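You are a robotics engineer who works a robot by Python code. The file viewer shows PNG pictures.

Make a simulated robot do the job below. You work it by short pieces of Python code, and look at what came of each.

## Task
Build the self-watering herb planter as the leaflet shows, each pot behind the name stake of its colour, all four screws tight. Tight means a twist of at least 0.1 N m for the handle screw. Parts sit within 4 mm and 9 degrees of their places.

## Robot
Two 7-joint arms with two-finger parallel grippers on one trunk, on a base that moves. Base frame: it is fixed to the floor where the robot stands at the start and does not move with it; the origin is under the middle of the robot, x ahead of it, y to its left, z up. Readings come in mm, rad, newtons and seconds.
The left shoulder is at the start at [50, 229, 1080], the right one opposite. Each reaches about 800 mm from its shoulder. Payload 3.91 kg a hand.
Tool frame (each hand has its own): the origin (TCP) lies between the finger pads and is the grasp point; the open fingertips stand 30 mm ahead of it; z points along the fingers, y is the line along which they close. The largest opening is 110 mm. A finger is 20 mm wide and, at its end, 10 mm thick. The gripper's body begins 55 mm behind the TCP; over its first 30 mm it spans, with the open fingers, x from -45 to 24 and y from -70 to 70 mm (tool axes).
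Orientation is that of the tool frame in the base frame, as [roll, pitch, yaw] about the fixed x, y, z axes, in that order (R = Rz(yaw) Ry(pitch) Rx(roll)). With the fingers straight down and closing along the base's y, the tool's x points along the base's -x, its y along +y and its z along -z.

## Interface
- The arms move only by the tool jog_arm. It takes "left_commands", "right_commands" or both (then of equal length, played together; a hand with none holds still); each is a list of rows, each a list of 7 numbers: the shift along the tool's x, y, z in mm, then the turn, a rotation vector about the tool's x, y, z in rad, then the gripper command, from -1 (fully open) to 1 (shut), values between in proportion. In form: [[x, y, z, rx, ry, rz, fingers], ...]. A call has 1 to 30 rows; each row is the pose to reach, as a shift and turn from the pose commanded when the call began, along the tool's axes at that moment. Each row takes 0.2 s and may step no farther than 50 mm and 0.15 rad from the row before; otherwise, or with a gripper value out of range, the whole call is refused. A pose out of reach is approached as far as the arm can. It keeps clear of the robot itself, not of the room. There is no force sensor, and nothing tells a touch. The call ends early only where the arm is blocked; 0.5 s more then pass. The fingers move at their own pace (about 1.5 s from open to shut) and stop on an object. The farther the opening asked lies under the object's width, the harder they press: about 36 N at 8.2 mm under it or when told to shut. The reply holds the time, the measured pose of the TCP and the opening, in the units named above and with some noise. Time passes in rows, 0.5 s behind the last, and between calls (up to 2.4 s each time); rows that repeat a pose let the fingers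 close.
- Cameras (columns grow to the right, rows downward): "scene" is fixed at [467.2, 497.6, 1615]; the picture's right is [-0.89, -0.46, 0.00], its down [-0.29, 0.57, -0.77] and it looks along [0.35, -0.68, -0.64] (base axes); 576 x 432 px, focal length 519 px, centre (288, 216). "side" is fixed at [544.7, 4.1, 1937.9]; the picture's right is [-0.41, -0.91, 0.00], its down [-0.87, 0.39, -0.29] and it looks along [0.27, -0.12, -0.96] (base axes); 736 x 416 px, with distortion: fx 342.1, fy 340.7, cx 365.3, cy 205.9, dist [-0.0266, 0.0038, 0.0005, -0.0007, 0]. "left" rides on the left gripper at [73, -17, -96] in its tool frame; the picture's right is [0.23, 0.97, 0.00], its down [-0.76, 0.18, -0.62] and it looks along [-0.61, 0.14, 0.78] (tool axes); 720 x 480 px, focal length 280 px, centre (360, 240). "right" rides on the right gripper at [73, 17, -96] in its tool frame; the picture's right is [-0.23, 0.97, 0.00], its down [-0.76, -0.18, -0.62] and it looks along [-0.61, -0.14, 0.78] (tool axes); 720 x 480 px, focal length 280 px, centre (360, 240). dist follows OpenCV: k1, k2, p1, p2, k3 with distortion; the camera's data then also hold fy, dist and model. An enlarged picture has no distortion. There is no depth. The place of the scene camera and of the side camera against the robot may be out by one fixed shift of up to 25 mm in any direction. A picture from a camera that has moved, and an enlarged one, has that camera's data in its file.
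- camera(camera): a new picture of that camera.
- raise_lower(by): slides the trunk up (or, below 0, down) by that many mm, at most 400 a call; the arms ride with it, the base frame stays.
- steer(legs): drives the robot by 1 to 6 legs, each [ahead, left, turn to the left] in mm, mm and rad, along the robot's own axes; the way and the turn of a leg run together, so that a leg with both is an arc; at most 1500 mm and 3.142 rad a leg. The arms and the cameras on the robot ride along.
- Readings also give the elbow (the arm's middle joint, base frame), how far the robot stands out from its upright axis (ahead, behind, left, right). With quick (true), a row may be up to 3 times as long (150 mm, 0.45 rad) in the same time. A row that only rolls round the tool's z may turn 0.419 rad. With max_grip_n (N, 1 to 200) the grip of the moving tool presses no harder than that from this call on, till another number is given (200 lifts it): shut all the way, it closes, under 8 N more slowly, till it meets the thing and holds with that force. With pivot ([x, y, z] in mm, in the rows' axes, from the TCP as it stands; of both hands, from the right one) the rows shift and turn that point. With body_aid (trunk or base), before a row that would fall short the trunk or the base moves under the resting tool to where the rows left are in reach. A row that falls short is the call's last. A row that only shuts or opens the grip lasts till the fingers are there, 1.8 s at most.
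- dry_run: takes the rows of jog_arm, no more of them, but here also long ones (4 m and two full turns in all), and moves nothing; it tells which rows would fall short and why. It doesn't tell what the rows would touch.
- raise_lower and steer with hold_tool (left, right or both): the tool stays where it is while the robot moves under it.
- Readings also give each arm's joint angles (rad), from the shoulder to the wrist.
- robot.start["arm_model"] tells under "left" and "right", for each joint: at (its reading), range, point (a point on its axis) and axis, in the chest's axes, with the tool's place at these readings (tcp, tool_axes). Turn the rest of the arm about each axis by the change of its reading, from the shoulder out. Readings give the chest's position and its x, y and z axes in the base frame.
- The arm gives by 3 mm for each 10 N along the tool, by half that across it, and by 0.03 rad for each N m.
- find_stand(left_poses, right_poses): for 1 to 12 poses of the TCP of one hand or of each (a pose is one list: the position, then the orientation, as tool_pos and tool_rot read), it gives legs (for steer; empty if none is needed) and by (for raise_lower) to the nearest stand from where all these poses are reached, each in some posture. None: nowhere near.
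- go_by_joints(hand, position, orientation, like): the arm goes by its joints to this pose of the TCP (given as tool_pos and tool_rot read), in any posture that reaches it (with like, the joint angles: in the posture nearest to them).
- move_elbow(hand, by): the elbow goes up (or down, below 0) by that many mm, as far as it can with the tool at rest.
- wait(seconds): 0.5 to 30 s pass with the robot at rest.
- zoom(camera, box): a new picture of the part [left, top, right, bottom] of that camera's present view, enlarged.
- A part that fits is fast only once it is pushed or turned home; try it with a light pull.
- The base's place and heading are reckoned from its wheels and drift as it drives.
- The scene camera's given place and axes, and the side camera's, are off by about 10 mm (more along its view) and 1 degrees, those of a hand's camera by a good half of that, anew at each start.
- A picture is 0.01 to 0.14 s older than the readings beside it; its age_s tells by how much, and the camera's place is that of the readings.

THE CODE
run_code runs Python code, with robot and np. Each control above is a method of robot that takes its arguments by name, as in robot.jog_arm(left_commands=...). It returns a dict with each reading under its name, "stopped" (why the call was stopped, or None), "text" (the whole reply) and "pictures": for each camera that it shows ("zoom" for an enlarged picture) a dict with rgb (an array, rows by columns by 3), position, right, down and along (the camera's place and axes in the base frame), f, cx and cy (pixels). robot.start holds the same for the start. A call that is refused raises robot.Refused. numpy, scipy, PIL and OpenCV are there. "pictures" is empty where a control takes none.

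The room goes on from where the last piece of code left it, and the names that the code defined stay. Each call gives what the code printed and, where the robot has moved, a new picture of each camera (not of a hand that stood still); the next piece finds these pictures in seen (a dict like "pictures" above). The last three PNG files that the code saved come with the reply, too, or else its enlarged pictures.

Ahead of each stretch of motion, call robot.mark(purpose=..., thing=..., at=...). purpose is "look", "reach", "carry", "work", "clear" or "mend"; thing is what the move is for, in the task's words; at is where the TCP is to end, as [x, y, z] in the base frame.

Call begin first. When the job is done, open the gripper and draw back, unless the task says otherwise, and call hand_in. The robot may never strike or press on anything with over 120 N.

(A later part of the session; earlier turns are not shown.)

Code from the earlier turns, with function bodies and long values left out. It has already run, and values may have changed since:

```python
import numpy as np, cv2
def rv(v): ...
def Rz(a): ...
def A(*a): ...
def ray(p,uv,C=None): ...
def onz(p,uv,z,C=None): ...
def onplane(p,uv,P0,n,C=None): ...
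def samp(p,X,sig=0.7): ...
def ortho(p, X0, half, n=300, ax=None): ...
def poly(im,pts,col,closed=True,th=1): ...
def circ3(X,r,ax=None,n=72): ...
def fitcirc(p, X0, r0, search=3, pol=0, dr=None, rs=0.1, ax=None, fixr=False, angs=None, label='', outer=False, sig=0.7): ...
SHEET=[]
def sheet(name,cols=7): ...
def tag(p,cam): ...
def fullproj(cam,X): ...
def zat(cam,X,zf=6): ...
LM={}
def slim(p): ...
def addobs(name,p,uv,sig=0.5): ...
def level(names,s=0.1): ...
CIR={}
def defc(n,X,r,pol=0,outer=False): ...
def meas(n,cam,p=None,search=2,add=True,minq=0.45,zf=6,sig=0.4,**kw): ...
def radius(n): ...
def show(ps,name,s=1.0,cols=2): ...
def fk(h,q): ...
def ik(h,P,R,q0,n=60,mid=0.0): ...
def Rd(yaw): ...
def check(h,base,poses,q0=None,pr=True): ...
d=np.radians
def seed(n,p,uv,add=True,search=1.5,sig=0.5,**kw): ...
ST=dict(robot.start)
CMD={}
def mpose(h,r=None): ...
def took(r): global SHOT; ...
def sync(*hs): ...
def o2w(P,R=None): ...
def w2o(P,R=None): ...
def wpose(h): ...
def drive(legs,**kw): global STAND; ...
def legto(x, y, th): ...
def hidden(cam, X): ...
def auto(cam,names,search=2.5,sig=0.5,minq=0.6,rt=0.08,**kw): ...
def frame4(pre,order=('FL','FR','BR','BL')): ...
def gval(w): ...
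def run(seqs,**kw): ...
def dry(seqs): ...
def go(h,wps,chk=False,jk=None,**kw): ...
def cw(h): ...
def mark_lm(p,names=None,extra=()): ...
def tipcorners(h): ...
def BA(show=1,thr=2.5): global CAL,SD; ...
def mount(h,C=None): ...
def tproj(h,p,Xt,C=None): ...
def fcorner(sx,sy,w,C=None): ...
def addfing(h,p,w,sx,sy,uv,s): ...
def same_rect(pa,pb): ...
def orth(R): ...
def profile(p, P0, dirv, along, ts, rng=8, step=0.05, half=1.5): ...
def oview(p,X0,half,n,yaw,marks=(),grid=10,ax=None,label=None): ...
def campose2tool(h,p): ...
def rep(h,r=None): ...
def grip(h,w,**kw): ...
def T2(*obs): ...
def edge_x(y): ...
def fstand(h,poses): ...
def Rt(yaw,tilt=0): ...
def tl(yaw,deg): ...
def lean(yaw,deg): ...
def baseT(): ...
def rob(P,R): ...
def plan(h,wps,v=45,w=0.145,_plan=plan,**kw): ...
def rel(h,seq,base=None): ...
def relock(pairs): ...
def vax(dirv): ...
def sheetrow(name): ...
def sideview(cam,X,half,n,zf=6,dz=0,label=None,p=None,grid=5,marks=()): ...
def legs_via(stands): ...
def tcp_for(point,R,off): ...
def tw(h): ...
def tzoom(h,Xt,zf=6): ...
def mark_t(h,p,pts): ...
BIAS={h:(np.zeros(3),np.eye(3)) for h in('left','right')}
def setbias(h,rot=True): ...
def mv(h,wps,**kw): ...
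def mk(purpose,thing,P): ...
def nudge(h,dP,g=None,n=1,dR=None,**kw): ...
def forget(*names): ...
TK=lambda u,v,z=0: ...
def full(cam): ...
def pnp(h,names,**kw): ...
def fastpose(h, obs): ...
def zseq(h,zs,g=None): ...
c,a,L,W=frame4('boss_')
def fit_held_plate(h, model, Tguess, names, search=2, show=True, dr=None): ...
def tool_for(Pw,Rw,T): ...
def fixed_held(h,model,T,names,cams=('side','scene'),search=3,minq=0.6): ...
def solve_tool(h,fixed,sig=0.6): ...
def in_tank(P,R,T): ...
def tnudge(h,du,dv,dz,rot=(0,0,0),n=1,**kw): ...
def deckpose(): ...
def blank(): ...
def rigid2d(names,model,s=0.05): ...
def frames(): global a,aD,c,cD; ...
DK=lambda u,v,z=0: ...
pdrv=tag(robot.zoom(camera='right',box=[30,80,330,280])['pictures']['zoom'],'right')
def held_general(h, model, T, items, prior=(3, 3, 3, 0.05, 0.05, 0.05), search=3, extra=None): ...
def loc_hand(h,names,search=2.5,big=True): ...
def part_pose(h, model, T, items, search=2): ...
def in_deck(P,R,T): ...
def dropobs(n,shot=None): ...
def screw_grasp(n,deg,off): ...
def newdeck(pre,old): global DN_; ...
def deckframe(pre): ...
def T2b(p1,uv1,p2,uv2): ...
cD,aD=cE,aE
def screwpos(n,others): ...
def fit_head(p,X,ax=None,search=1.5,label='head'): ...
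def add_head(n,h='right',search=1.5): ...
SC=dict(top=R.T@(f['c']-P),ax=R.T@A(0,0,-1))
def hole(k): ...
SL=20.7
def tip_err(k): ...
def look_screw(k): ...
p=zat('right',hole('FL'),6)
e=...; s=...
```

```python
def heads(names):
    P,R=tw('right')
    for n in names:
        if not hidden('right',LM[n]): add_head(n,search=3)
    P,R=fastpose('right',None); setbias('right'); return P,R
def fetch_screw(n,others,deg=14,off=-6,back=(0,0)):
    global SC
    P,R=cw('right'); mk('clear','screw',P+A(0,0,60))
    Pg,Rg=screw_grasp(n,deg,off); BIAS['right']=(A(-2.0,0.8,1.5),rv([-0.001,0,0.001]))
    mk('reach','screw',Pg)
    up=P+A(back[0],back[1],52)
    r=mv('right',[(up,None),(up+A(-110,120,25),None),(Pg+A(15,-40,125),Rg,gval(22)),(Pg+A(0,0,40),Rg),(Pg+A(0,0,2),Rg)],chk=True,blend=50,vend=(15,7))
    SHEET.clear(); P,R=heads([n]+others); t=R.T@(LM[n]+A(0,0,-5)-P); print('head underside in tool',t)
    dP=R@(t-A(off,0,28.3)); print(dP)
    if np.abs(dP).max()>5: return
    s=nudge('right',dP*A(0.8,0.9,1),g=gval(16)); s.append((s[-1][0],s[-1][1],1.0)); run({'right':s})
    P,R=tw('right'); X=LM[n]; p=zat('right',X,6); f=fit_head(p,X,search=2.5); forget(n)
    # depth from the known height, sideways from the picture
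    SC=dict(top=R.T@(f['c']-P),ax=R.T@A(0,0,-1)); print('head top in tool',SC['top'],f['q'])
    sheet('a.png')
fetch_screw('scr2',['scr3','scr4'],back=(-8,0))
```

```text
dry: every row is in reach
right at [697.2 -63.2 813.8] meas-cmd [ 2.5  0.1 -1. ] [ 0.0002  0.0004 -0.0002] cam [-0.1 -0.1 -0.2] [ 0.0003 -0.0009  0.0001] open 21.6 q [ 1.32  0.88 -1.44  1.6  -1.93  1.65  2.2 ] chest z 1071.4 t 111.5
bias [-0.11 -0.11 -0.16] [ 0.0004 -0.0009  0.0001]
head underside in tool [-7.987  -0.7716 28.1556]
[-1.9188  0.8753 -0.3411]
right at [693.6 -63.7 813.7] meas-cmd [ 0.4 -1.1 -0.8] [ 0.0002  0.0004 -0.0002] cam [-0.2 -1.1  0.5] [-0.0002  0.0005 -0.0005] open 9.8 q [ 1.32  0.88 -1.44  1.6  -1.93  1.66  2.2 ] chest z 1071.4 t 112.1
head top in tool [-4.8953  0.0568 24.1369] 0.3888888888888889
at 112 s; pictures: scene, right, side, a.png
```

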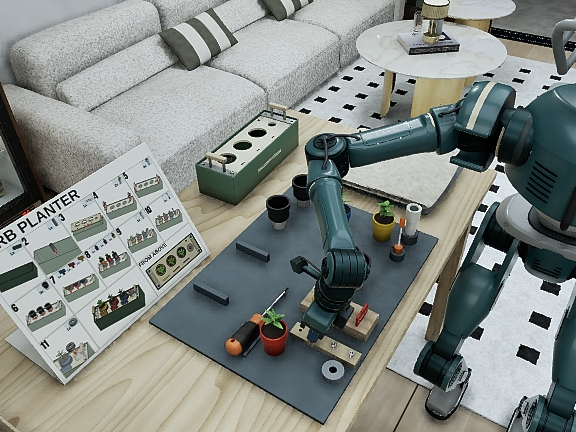

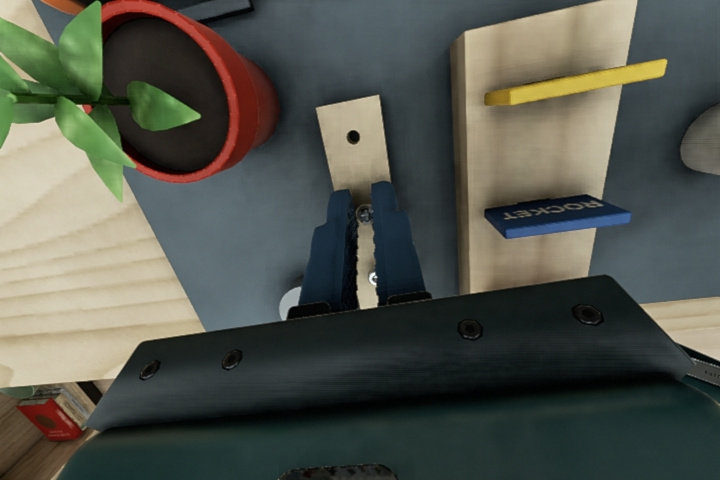

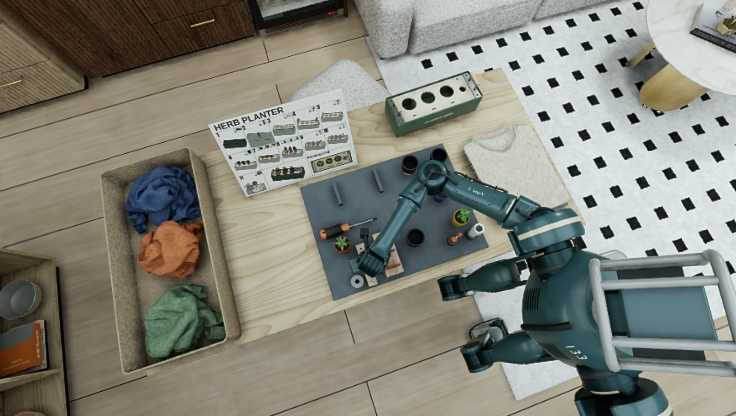

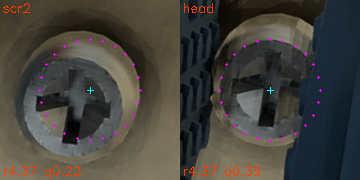

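```python
def carry_screw(k,refs,h0=9):
    P,R=tw('right'); Rp=Rz(aD+np.pi/2-d(-3))@R
    Pt=tcp_for(hole(k)+A(0,0,h0+SL),Rp,SC['top']); mk('carry','screw',Pt-A(0,0,h0+7))
    b=BIAS['right']; BIAS['right']=(A(-1.0,0.3,1.2),b[1]); Pc=cw('right')[0]+BIAS['right'][0]
    s=nudge('right',(0,0,14),n=3); base=CMD['right']; CMD['right']=s[-1][:2]
    wps=[(Pc+A(0,0,130),R),(Pt+A(-70,10,58),Rp),(Pt+A(0,0,52),Rp),(Pt,Rp)]
    s2=plan('right',[(w_[0]-BIAS['right'][0],BIAS['right'][1].T@w_[1]) for w_ in wps],blend=25,vend=(25,9)); CMD['right']=base
    if not dry({'right':s+s2}): return
    run({'right':s+s2})
    P,R=loc_hand('right',refs); setbias('right'); e=tip_err(k); look_screw(k); return e
e=carry_screw('BL',['E_1','E_2'])
```

```text
dry: every row is in reach
right at [1175.1 -384.2  905.2] meas-cmd [ 1.1  1.6 -0.3] [-0.0013 -0.0008  0.0003] cam [-0.1  2.9  0.5] [-0.0006 -0.0003  0.0015] open 9.8 q [ 1.36  1.53 -1.21  0.59 -1.83  1.44  0.55] chest z 1068.8 t 117.4
right ok: {'E_1': [0.5, 1.1], 'E_2': [0.5, 1.1]}
bias [-0.53  1.83  0.54] [-0.0009 -0.0001  0.0016]
tip - hole (u,v,z) [-1.5   0.36  8.34]
at 117 s; pictures: scene, right, side, a.png
```

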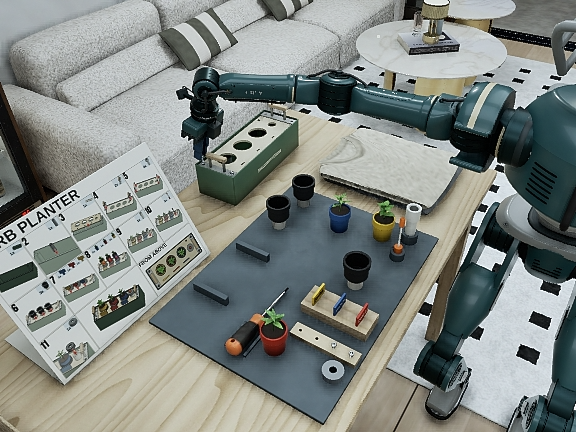

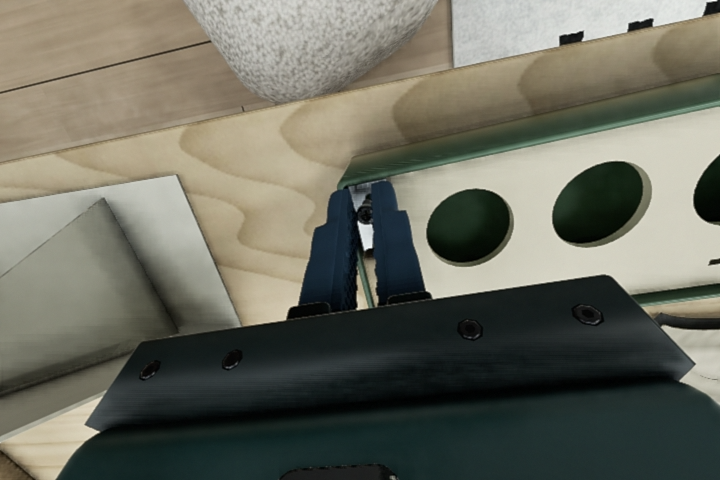

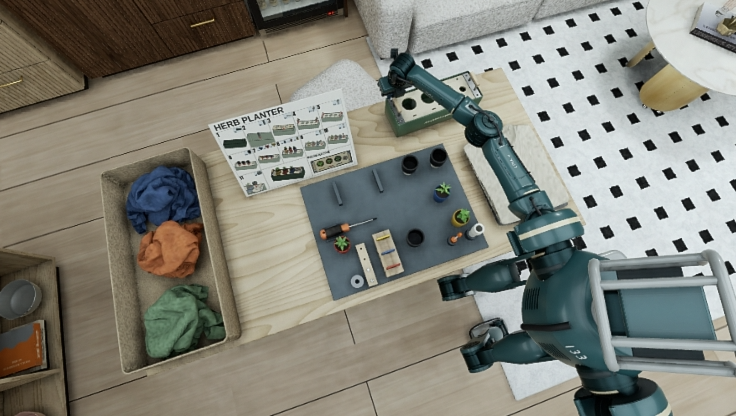

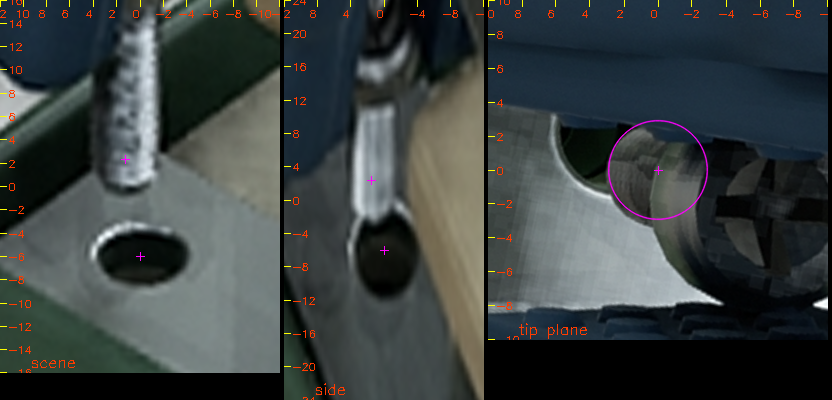

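```python
tnudge('right',1.3,-0.2,-6.5,n=3)
P,R=loc_hand('right',['E_1','E_2']); setbias('right'); e=tip_err('BL'); look_screw('BL')
```

```text
right at [1173.8 -386.2  900.2] meas-cmd [0.1 0.8 1.2] [-0.0013 -0.0008  0.0003] cam [-1.3  1.   2.4] [-0.0019 -0.0018  0.0002] open 9.8 q [ 1.34  1.54 -1.22  0.61 -1.8   1.42  0.56] chest z 1068.8 t 118.3
right ok: {'E_1': [-0.3, -0.6], 'E_2': [-0.3, -0.9]}
bias [-1.25  1.48  1.87] [-0.0016 -0.002   0.0002]
tip - hole (u,v,z) [ 0.22 -0.46  3.17]
at 118 s; pictures: scene, right, side, a.png
```

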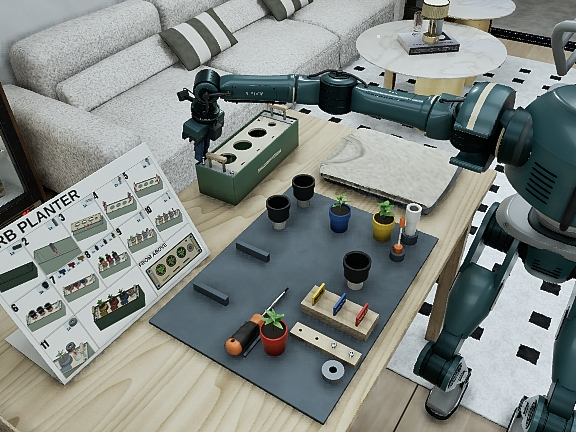

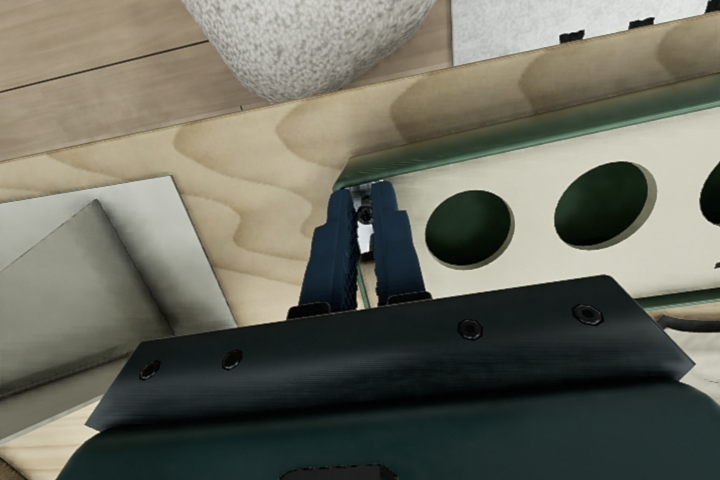

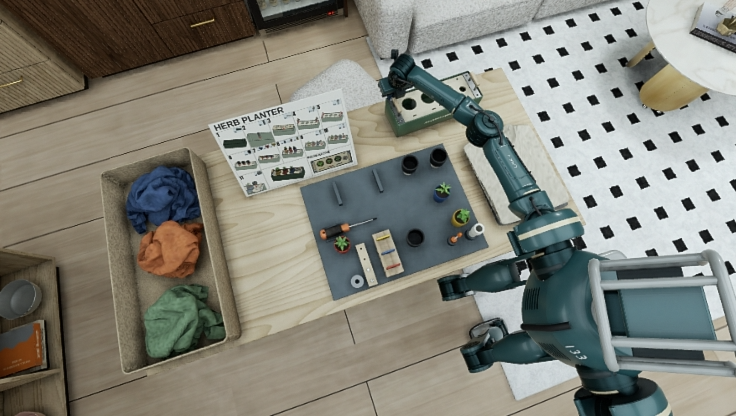

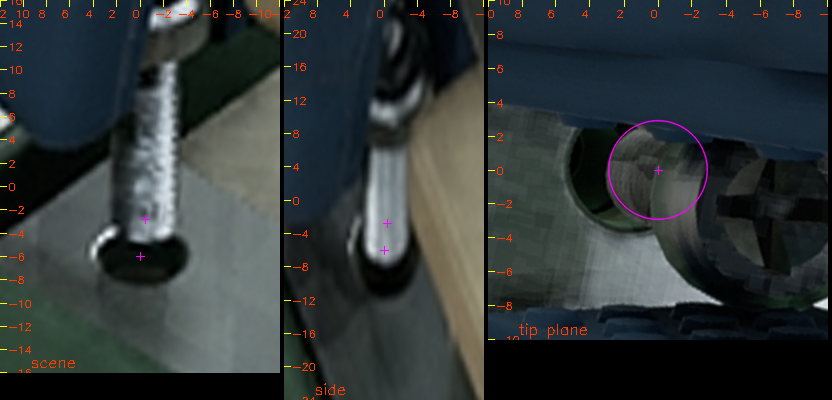

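```python
def insert_screw(k,refs,e):
    tnudge('right',-0.6*e[0],-0.6*e[1],-(e[2]+7.3),n=4)
    P,R=loc_hand('right',refs); e=tip_err(k); SHEET.clear()
    sideview('scene',hole(k),(16,12),240,8,6,'held',grid=2)
    p=zat('right',hole(k),6); oview(p,hole(k)+A(0,0,13),10,300,aD,grid=2,marks=[hole(k)+A(0,0,13)])
    ok=e[2]<-5.5 and np.abs(e[:2]).max()<2
    if ok:
        grip('right',18)
        sideview('scene',hole(k),(16,12),240,8,6,'released',grid=2)
        p=zat('right',hole(k),6); oview(p,hole(k)+A(0,0,8),10,300,aD,grid=2,marks=[hole(k)+A(0,0,8)])
    sheetrow('b.png'); return ok
ok=insert_screw('BL',['E_1','E_2'],e)
```

```text
right at [1174.2 -386.   887.4] meas-cmd [ 0.2  0.9 -1.1] [-0.0013 -0.0008  0.0003] cam [-0.4  0.6  0.5] [-0.0007  0.0006  0.0007] open 9.8 q [ 1.3   1.54 -1.25  0.6  -1.75  1.39  0.56] chest z 1068.8 t 119.5
right ok: {'E_1': [0.2, 0.1], 'E_2': [0.2, 0.3]}
tip - hole (u,v,z) [ 0.94  0.54 -8.41]
right at [1174.2 -386.   887.4] meas-cmd [ 0.2  0.9 -1.1] [-0.0013 -0.0008  0.0003] cam [-0.4  0.6  0.4] [-0.0001  0.0006  0.0009] open 17.8 q [ 1.3   1.54 -1.25  0.6  -1.75  1.39  0.56] chest z 1068.8 t 120.0
at 120 s; pictures: scene, right, side, b.png
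```

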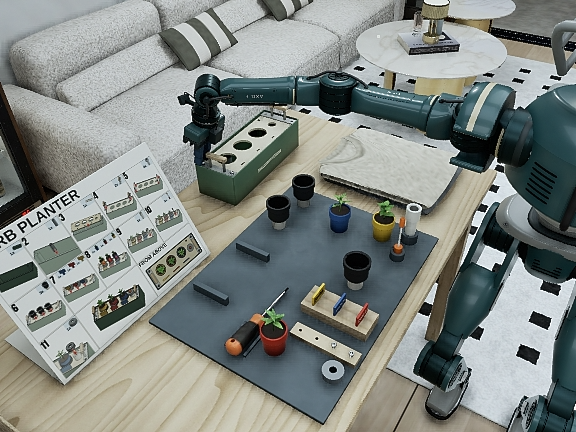

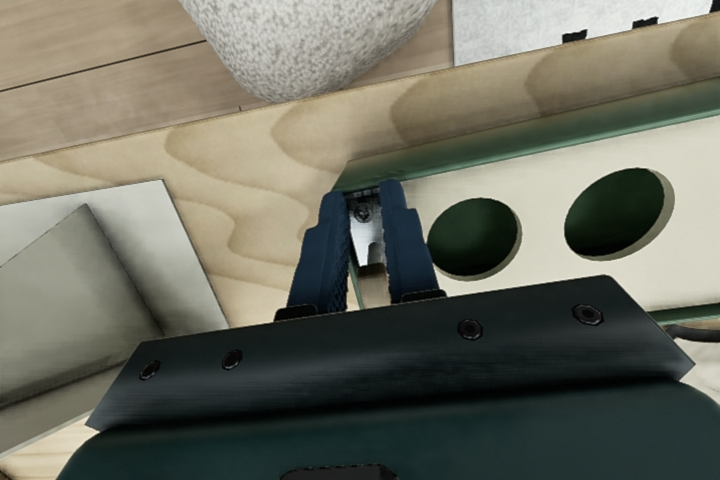

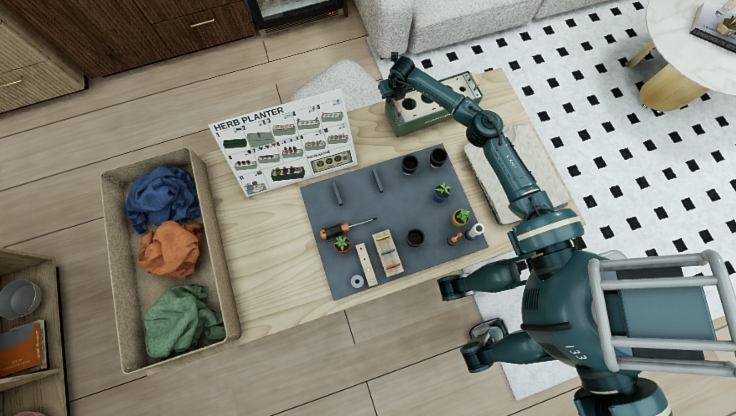

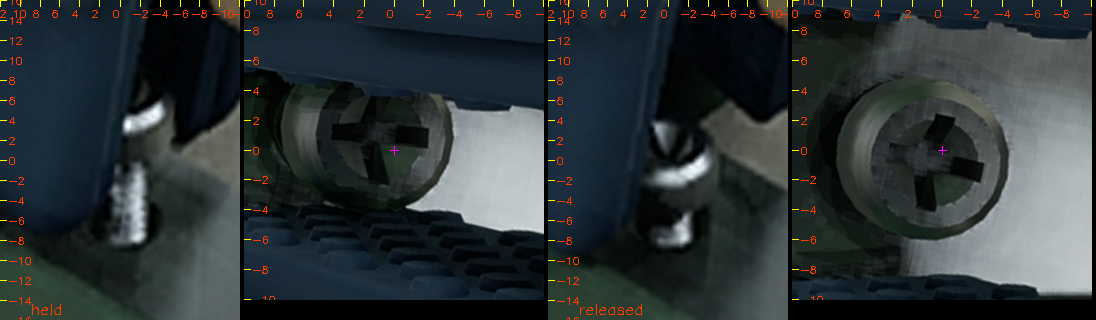

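```python
def fetch_screw(n,others,deg=14,off=-6,back=(0,0),upz=75):
    global SC
    P,R=cw('right'); mk('clear','screw',P+A(0,0,upz))
    Pg,Rg=screw_grasp(n,deg,off); BIAS['right']=(A(-1.0,0.2,0.8),rv([-0.0005,0,0.0005]))
    mk('reach','screw',Pg)
    up=P+A(back[0],back[1],upz)+BIAS['right'][0]
    r=mv('right',[(up,None),(Pg+A(40,-70,135),Rg,gval(22)),(Pg+A(0,0,55),Rg),(Pg+A(0,0,2),Rg)],chk=True,blend=30,vend=(15,7))
    SHEET.clear(); P,R=loc_hand('right',others); P,R=heads([n]); t=R.T@(LM[n]+A(0,0,-5)-P); print('head underside in tool',t)
    dP=R@(t-A(off,0,28.3)); print(dP)
    if np.abs(dP).max()>5: return
    s=nudge('right',dP*A(0.8,0.9,1),g=gval(16)); s.append((s[-1][0],s[-1][1],1.0)); run({'right':s})
    P,R=loc_hand('right',[o for o in others if o.startswith('hold')]); X=LM[n]; p=zat('right',X,6); f=fit_head(p,X,search=2.5); forget(n)
    SC=dict(top=R.T@(f['c']-P),ax=R.T@A(0,0,-1)); print('head top in tool',SC['top'],f['q'],R.T@(X-P))
    sheet('a.png')
# the emptied holes of the screw holder serve as landmarks
for k in (1,2):
    defc('hold%d'%k,LM['scr%d'%k]-A(0,0,10.3),3.3,1,True); meas('hold%d'%k,'side',search=1.5); meas('hold%d'%k,'scene',search=1.5)
level(['hold1','hold2'],0.05); BA(); frames(); cD,aD=deckframe('E_'); print(LM['hold1'],LM['hold2'],radius('hold1'))
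for k in (1,2): CIR['hold%d'%k]['r']=float(np.mean(radius('hold1')))+0.05
sheet('b.png')
fetch_screw('scr3',['hold1','hold2'],back=(1,0))
```

```text
BA obs 263 cost 105.7 rms 0.43 outl []
[731.7807 -65.9623 780.7679] [693.9574 -62.2399 780.7687] [3.29 3.33]
dry: every row is in reach
right at [655.8 -61.1 815.6] meas-cmd [-0.2 -2.1 -0.1] [-0.0013  0.0016 -0.0013] cam [-1.  -2.1  0.9] [ 0.0009 -0.0001  0.0018] open 21.7 q [ 1.38  0.81 -1.52  1.62 -1.89  1.66  2.31] chest z 1071.1 t 124.6
right ok: {'hold1': [1.0, -0.8], 'hold2': [1.1, -0.9]}
bias [-2.03 -1.25  1.59] [0.0012 0.0004 0.001 ]
head underside in tool [-5.7331 -1.4472 31.2402]
[ 1.0429  1.3998 -2.7863]
right at [656.7 -59.2 814.4] meas-cmd [-0.2 -1.5  1.5] [-0.0013  0.0016 -0.0013] cam [-0.8 -0.3  3.2] [ 0.0001  0.002  -0.0004] open 9.9 q [ 1.37  0.8  -1.52  1.61 -1.89  1.65  2.3 ] chest z 1071.1 t 125.3
right ok: {'hold1': [0.5, 0.2], 'hold2': [0.5, 0.2]}
head top in tool [-3.2173  0.6739 25.1993] 0.25 [-5.5776  0.578  24.6164]
at 125 s; pictures: scene, right, side, b.png, a.png
```

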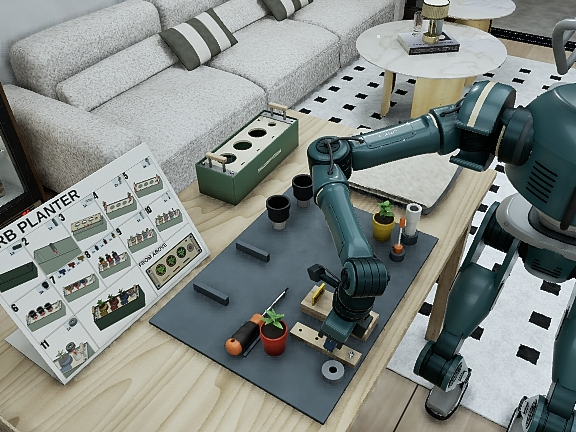

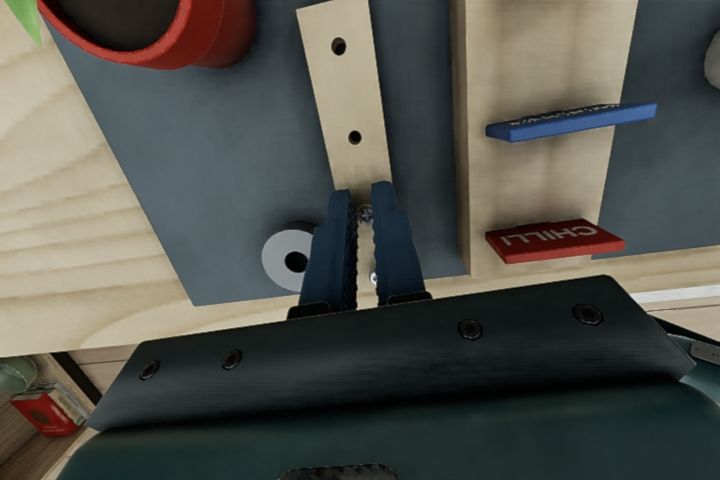

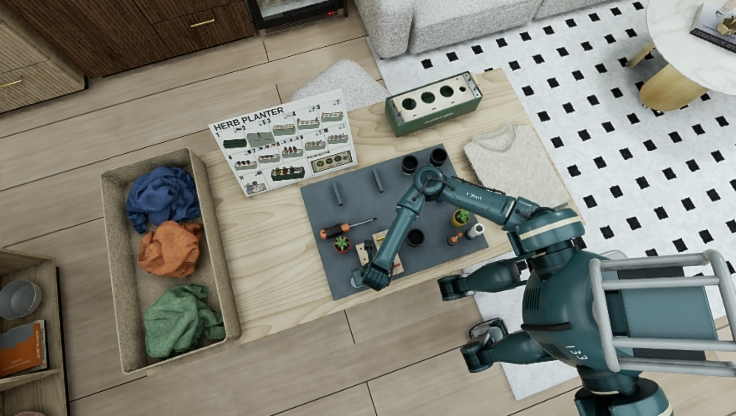

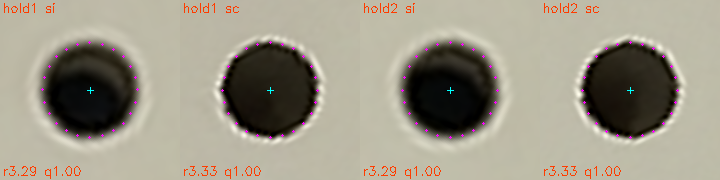

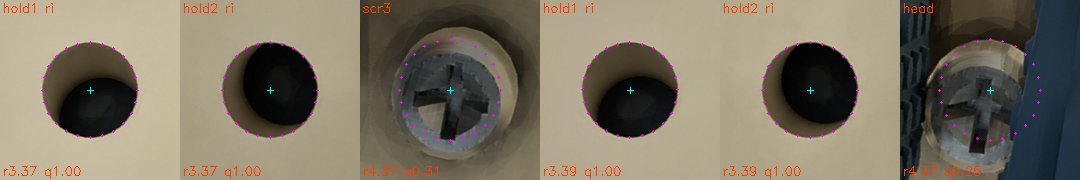

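```python
P,R=tw('right'); SC['top']=R.T@(LM['scr3']-P); SC['top'][1]=0; SC['top'][0]+=0.25
e=carry_screw('BR',['E_tube','E_3','E_2'])
```

```text
dry: every row is in reach
right at [1159.4 -690.4  906.8] meas-cmd [0.7 1.  0.7] [-0.0001 -0.0003  0.0004] cam [-0.7  2.2  0.8] [ 0.0017 -0.0002  0.0027] open 9.9 q [ 1.57  2.02 -1.43  0.52 -1.68  1.4  -0.01] chest z 1071.1 t 131.6
right ok: {}
right ok: {'E_3': [-0.1, 0.6], 'E_2': [-0.2, 0.5]}
bias [-0.57  1.51  0.87] [ 0.0016 -0.0002  0.0023]
tip - hole (u,v,z) [-1.25  0.39  8.67]
at 132 s; pictures: scene, right, side, a.png
```

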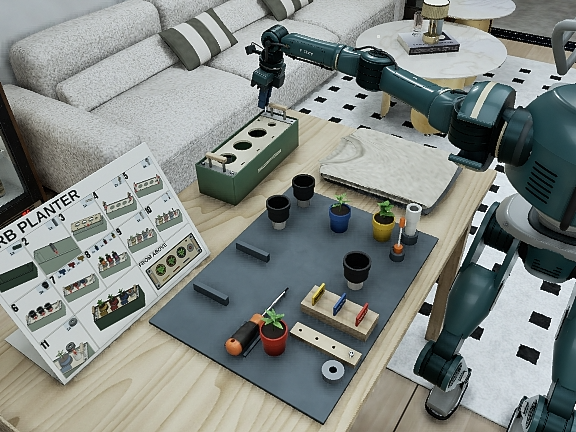

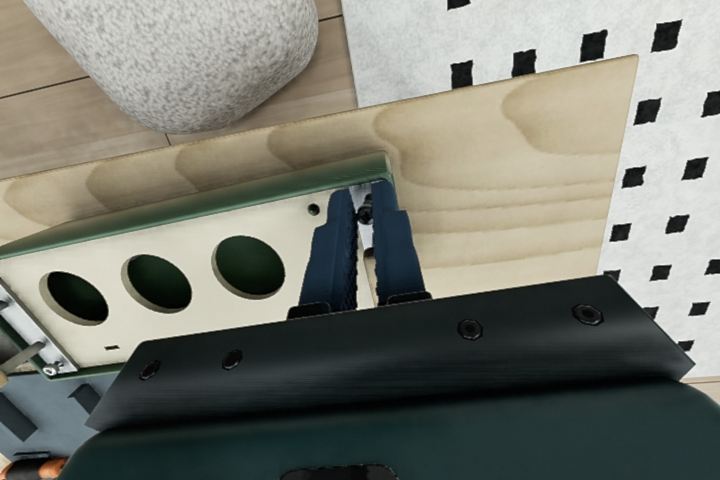

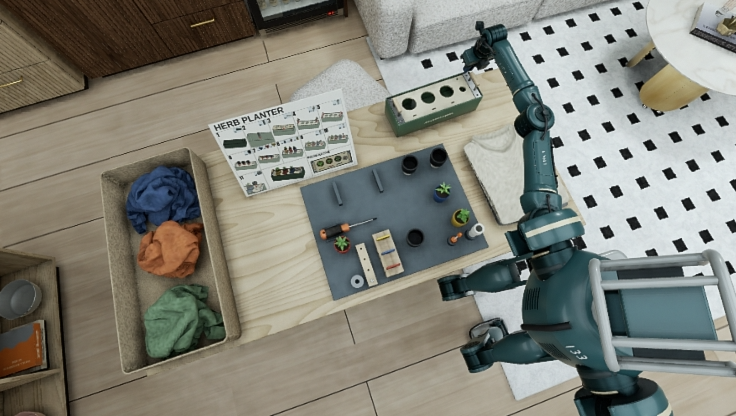

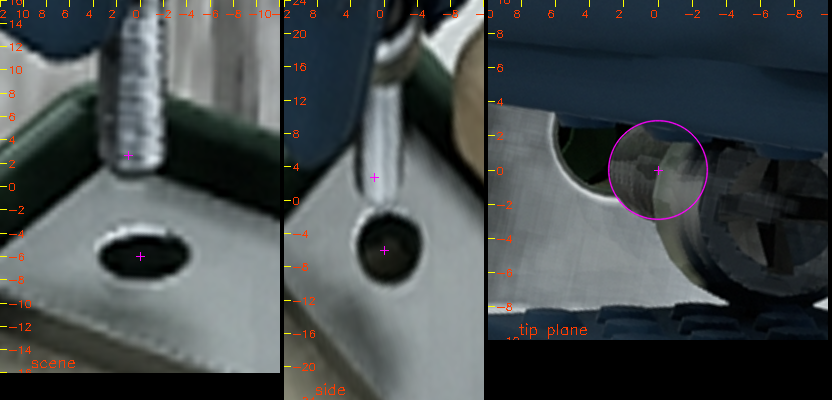

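```python
tnudge('right',1.0,-0.2,-6.5,n=3)
P,R=loc_hand('right',['E_3','E_2']); setbias('right'); e=tip_err('BR'); look_screw('BR')
if np.abs(e[:2]).max()<0.9: ok=insert_screw('BR',['E_3','E_2'],e)
```

```text
right at [1157.4 -692.1  901.8] meas-cmd [-1.1  0.4  2.2] [-0.0001 -0.0003  0.0004] cam [-1.3  1.2  3.4] [0.0018 0.0004 0.0019] open 9.9 q [ 1.59  2.03 -1.46  0.53 -1.68  1.39 -0.  ] chest z 1071.1 t 132.5
right ok: {'E_3': [-0.4, 1.3], 'E_2': [-0.4, 1.9]}
bias [-1.37  0.73  2.32] [0.001  0.0003 0.0019]
tip - hole (u,v,z) [ 0.6  -0.59  3.62]
right at [1158.5 -690.7  890.3] meas-cmd [-0.3  1.3  1.6] [-0.0001 -0.0003  0.0004] cam [-0.2  1.1  2.6] [ 0.0018 -0.0014  0.0019] open 9.9 q [ 1.62  2.02 -1.5   0.52 -1.68  1.37 -0.01] chest z 1071.1 t 133.7
right ok: {'E_3': [0.6, -0.1], 'E_2': [0.6, 0.0]}
tip - hole (u,v,z) [-0.26  0.4  -7.02]
right at [1158.3 -691.1  890.4] meas-cmd [-0.5  1.   1.7] [-0.0001 -0.0003  0.0024] cam [-0.4  0.9  2.7] [ 0.0022 -0.0015  0.0026] open 17.8 q [ 1.62  2.02 -1.5   0.52 -1.68  1.37 -0.01] chest z 1071.1 t 134.2
at 134 s; pictures: scene, right, side, a.png, b.png
```

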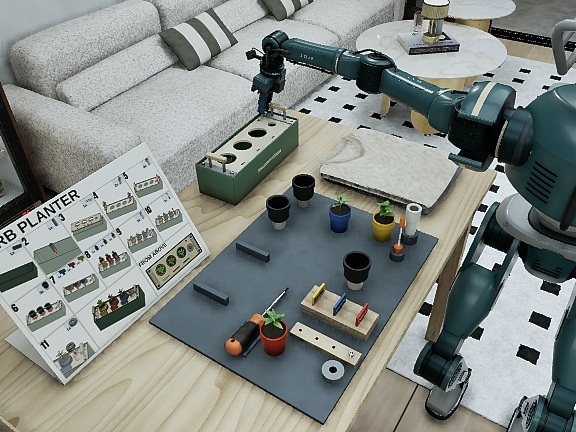

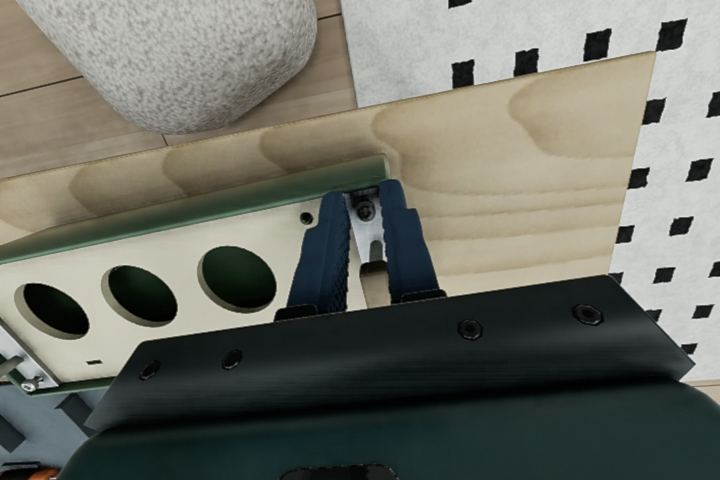

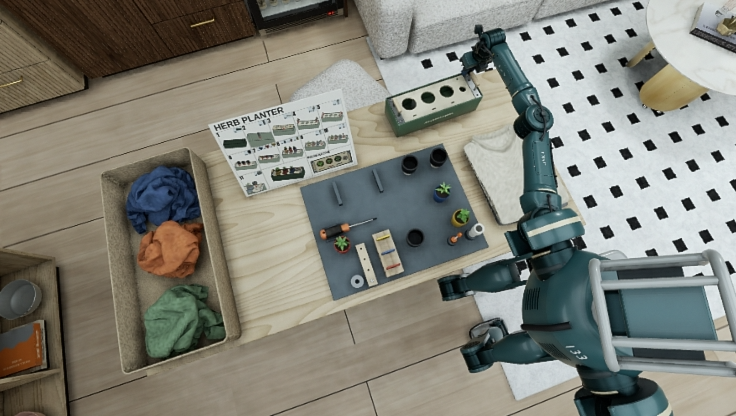

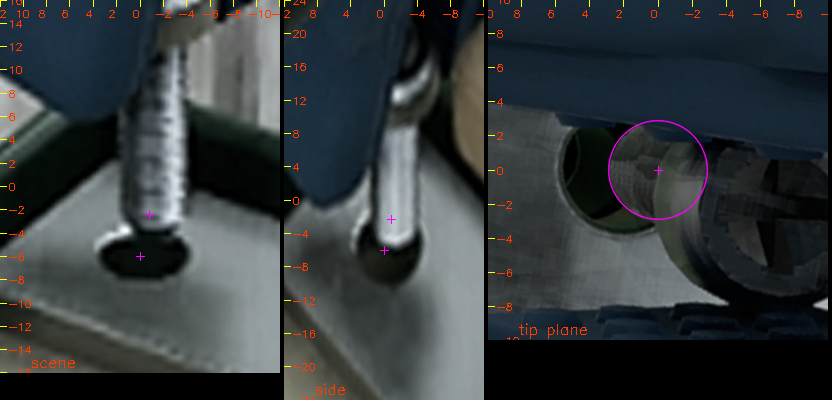

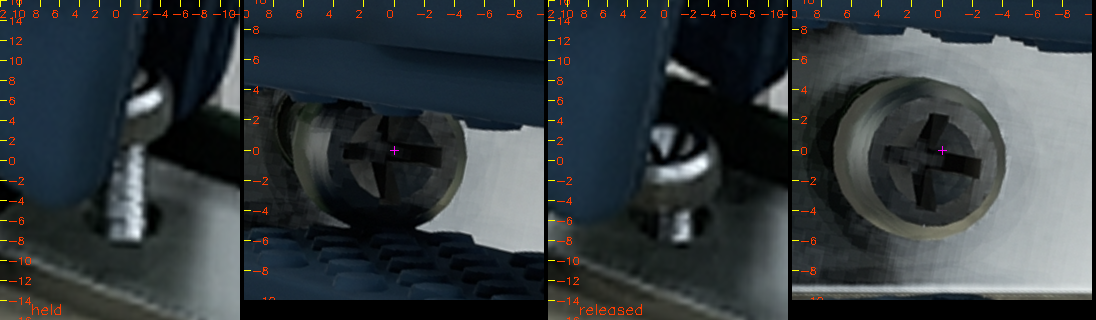

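```python
defc('hold3',LM['scr3']*A(1,1,0)+A(0,0,LM['hold1'][2]),CIR['hold1']['r'],1,True); meas('hold3','side',search=1.5); meas('hold3','scene',search=1.5); level(['hold1','hold3'],0.05); BA(); frames(); cD,aD=deckframe('E_')
fetch_screw('scr4',['hold2','hold3'],deg=10,off=-2,back=(1,0))
P,R=tw('right'); SC['top']=R.T@(LM['scr4']-P); print(SC['top']); SC['top'][1]=0
if 9<ST['right_opening']<11: e=carry_screw('FR',['E_tube','E_3','H_BR'][:2])
```

```text
BA obs 275 cost 114.0 rms 0.44 outl []
dry: every row is in reach
right at [614.8 -53.2 816.2] meas-cmd [-1.4  1.9  1.1] [-0.0034 -0.     -0.0035] cam [-1.3  3.1  1. ] [-0.0019 -0.0021 -0.0036] open 21.7 q [ 1.4   0.74 -1.53  1.6  -1.82  1.62  2.37] chest z 1070.5 t 139.8
right ok: {'hold2': [0.3, 0.3], 'hold3': [0.5, 0.3]}
bias [-1.75  2.78  1.56] [-0.0019 -0.002  -0.0033]
head underside in tool [-1.6682  2.4798 31.1735]
[ 0.6909 -2.5261 -2.7672]
right at [616.1 -56.5 814.6] meas-cmd [-0.7  0.8  2.3] [-0.0026 -0.0021 -0.0034] cam [-2.7  1.1  2.7] [-0.0011 -0.002  -0.0027] open 9.6 q [ 1.4   0.74 -1.54  1.62 -1.83  1.62  2.37] chest z 1070.6 t 140.4
right ok: {'hold2': [-0.1, -0.7], 'hold3': [-0.1, -0.7]}
head top in tool [ 1.3533 -0.5731 24.9916] 0.2222222222222222 [-0.4028 -0.7826 24.678 ]
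[-0.4028 -0.7826 24.678 ]
dry: every row is in reach
right at [1065.7 -682.9  908.4] meas-cmd [2.  3.2 2.8] [-0.0025 -0.0002  0.0001] cam [0.8 4.2 2.3] [-0.     -0.0028 -0.0006] open 9.6 q [ 1.76  2.39 -1.42  1.23 -1.85  1.62  0.29] chest z 1071.0 t 146.7
right ok: {'E_tube': [0.4, 1.5]}
right ok: {'E_3': [-0.0, -0.2]}
bias [0.44 2.72 2.32] [-0.0003 -0.0027 -0.0004]
tip - hole (u,v,z) [-2.58  1.34 10.12]
at 147 s; pictures: scene, right, side, a.png
```

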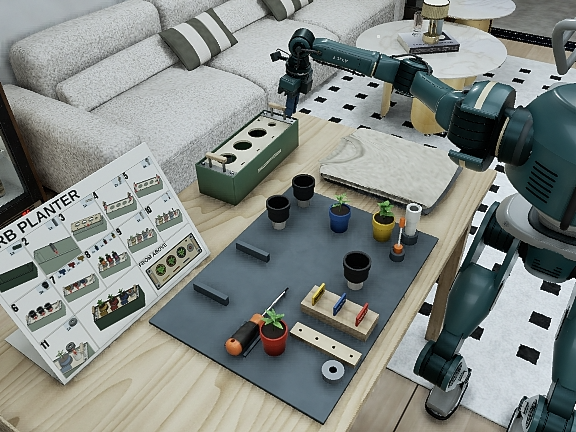

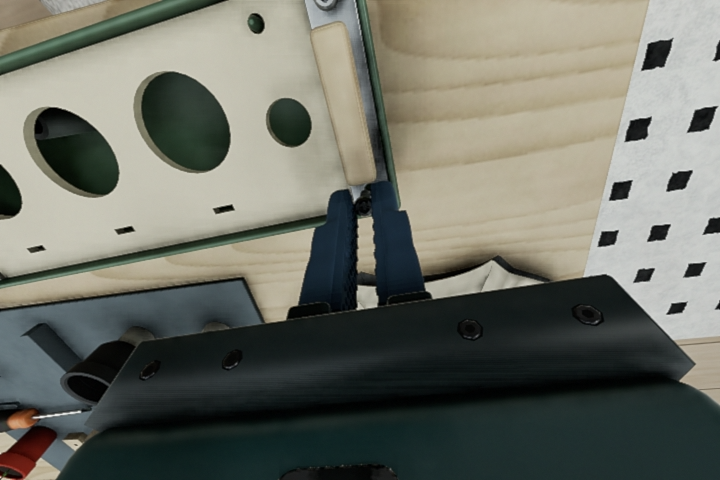

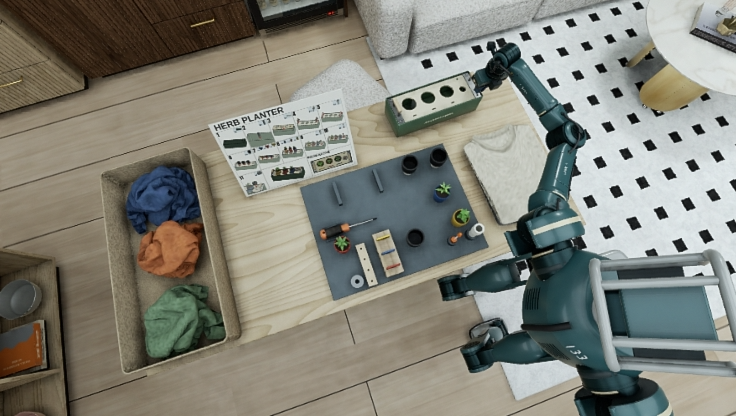

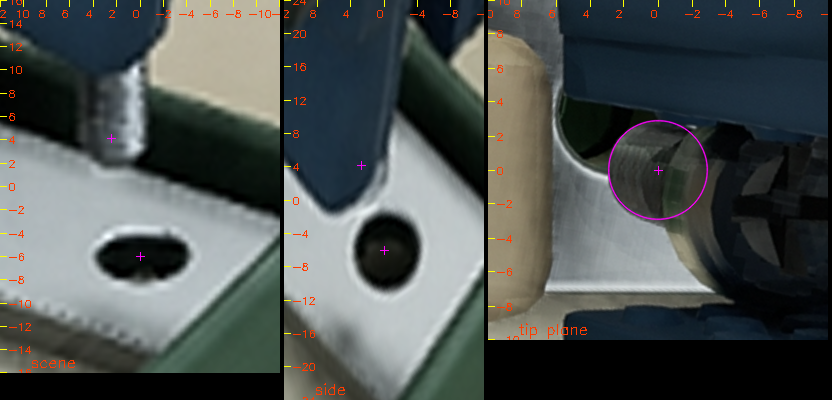

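```python
tnudge('right',1.9,-1.0,-7.5,n=3)
P,R=loc_hand('right',['E_tube','E_3']); setbias('right'); e=tip_err('FR'); look_screw('FR')
if np.abs(e[:2]).max()<0.9: ok=insert_screw('FR',['E_tube','E_3'],e)
```

```text
right at [1064.4 -686.6  899.5] meas-cmd [1.8 1.4 1.5] [-0.0025 -0.0002  0.0001] cam [-1.3  3.2  2.4] [-0.0018 -0.0021  0.    ] open 9.6 q [ 1.77  2.4  -1.44  1.24 -1.86  1.61  0.29] chest z 1071.0 t 147.6
right ok: {'E_tube': [-1.4, 1.1]}
right ok: {'E_3': [0.1, 0.2]}
bias [0.02 2.45 1.52] [-0.0022 -0.0026  0.0003]
tip - hole (u,v,z) [-0.3  -0.07  1.82]
right at [1063.4 -687.4  890.9] meas-cmd [0.8 0.8 2. ] [-0.0025 -0.0002  0.0001] cam [0.6 1.6 3.2] [-0.003  -0.0018 -0.0004] open 9.6 q [ 1.78  2.4  -1.46  1.24 -1.86  1.59  0.29] chest z 1071.0 t 148.9
right ok: {'E_tube': [0.8, 0.6]}
right ok: {'E_3': [0.1, 0.3]}
tip - hole (u,v,z) [ 1.12 -0.24 -6.36]
right at [1063.5 -687.4  890.7] meas-cmd [0.9 0.8 1.8] [-0.0025 -0.0002  0.0001] cam [0.8 1.7 3. ] [-0.0029 -0.0017 -0.0002] open 17.6 q [ 1.78  2.4  -1.46  1.24 -1.86  1.59  0.29] chest z 1071.0 t 149.4
at 149 s; pictures: scene, right, side, a.png, b.png
```

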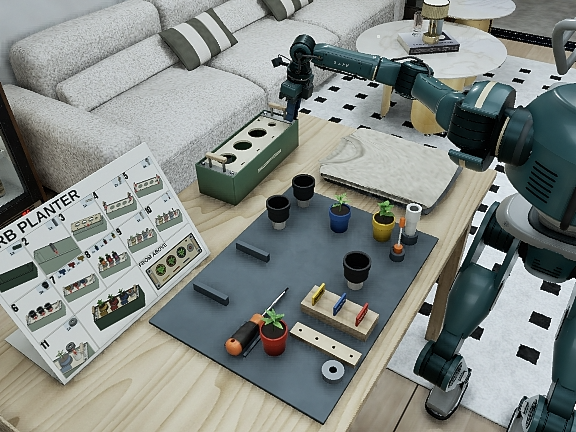

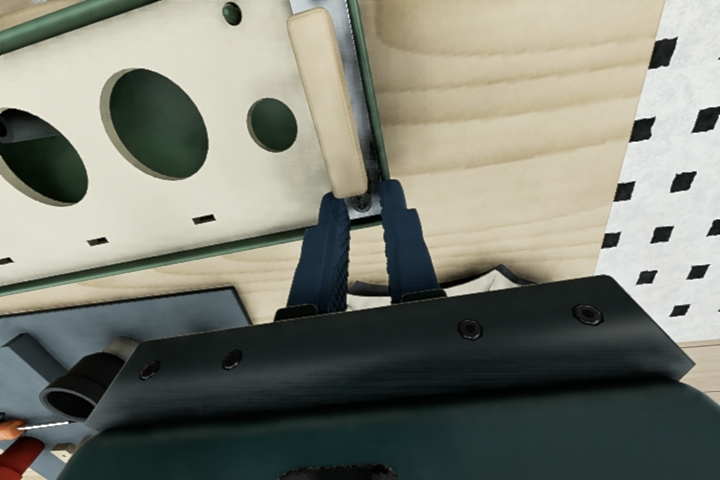

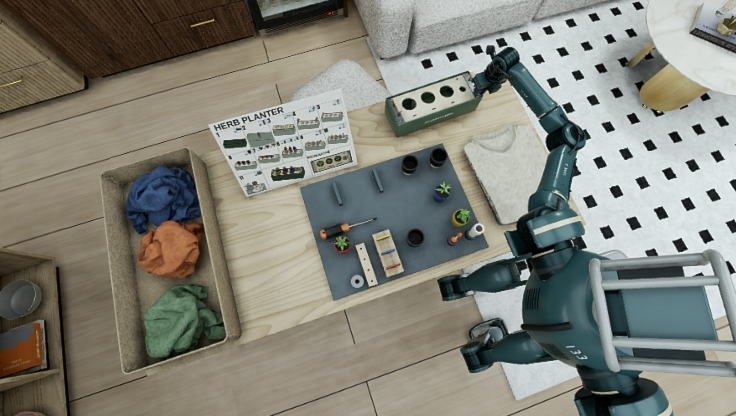

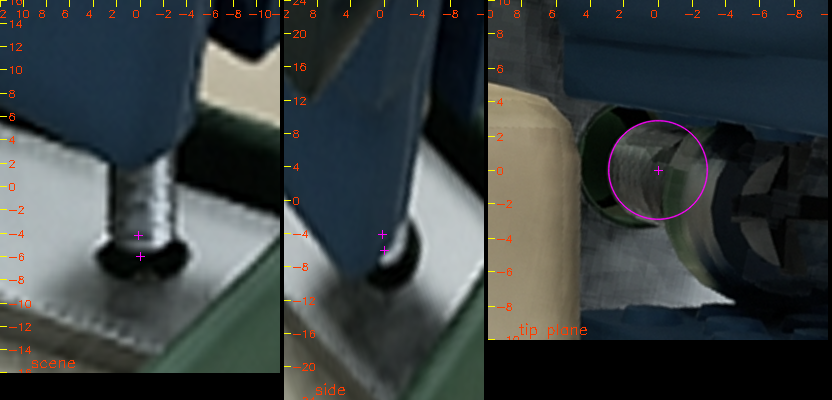

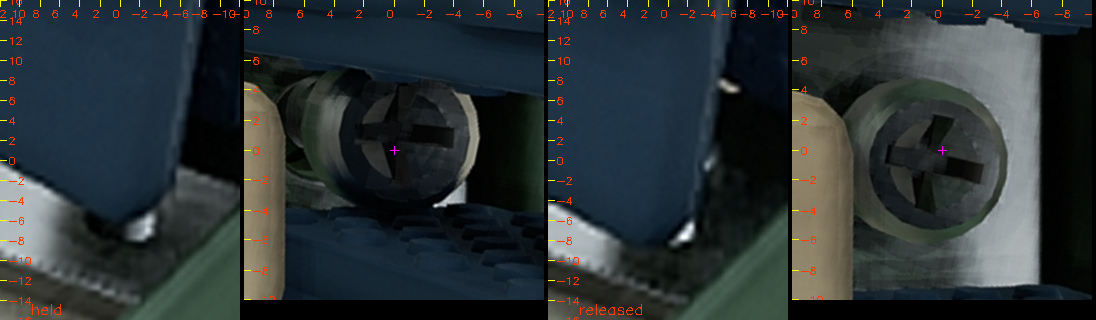

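```python
print(LM['m_drv_tip'],LM['m_drv_hole'])
tip0=LM['m_drv_tip'].copy(); ho=LM['m_drv_hole'].copy(); ad_=np.arctan2(*(ho-tip0)[[1,0]]); print(np.degrees(ad_))
X0=(tip0+ho)/2+A(0,10,0); X0[2]=782
ps1=zat('side',X0,6); pc1=zat('scene',X0,3.6)
ax=np.array([Rz(ad_)@A(0,-1,0),Rz(ad_)@A(1,0,0),A(0,0,1)])
oview(ps1,X0,(35,115),1300,0,ax=ax,label='side z=782'); oview(pdrv,X0,(35,115),1300,0,ax=ax,label='hand z=782')
oview(pc1,X0,(35,115),1300,0,ax=vax(Rz(ad_)@A(1,0,0)),label='scene vertical plane')
sheet('a.png',1); print(X0)
```

```text
[ 807.6205 -160.0592  773.3077] [829.9609  27.8112 800.3355]
83.21859113414966
[818.7907 -56.124  782.    ]
at 149 s; pictures: a.png
```

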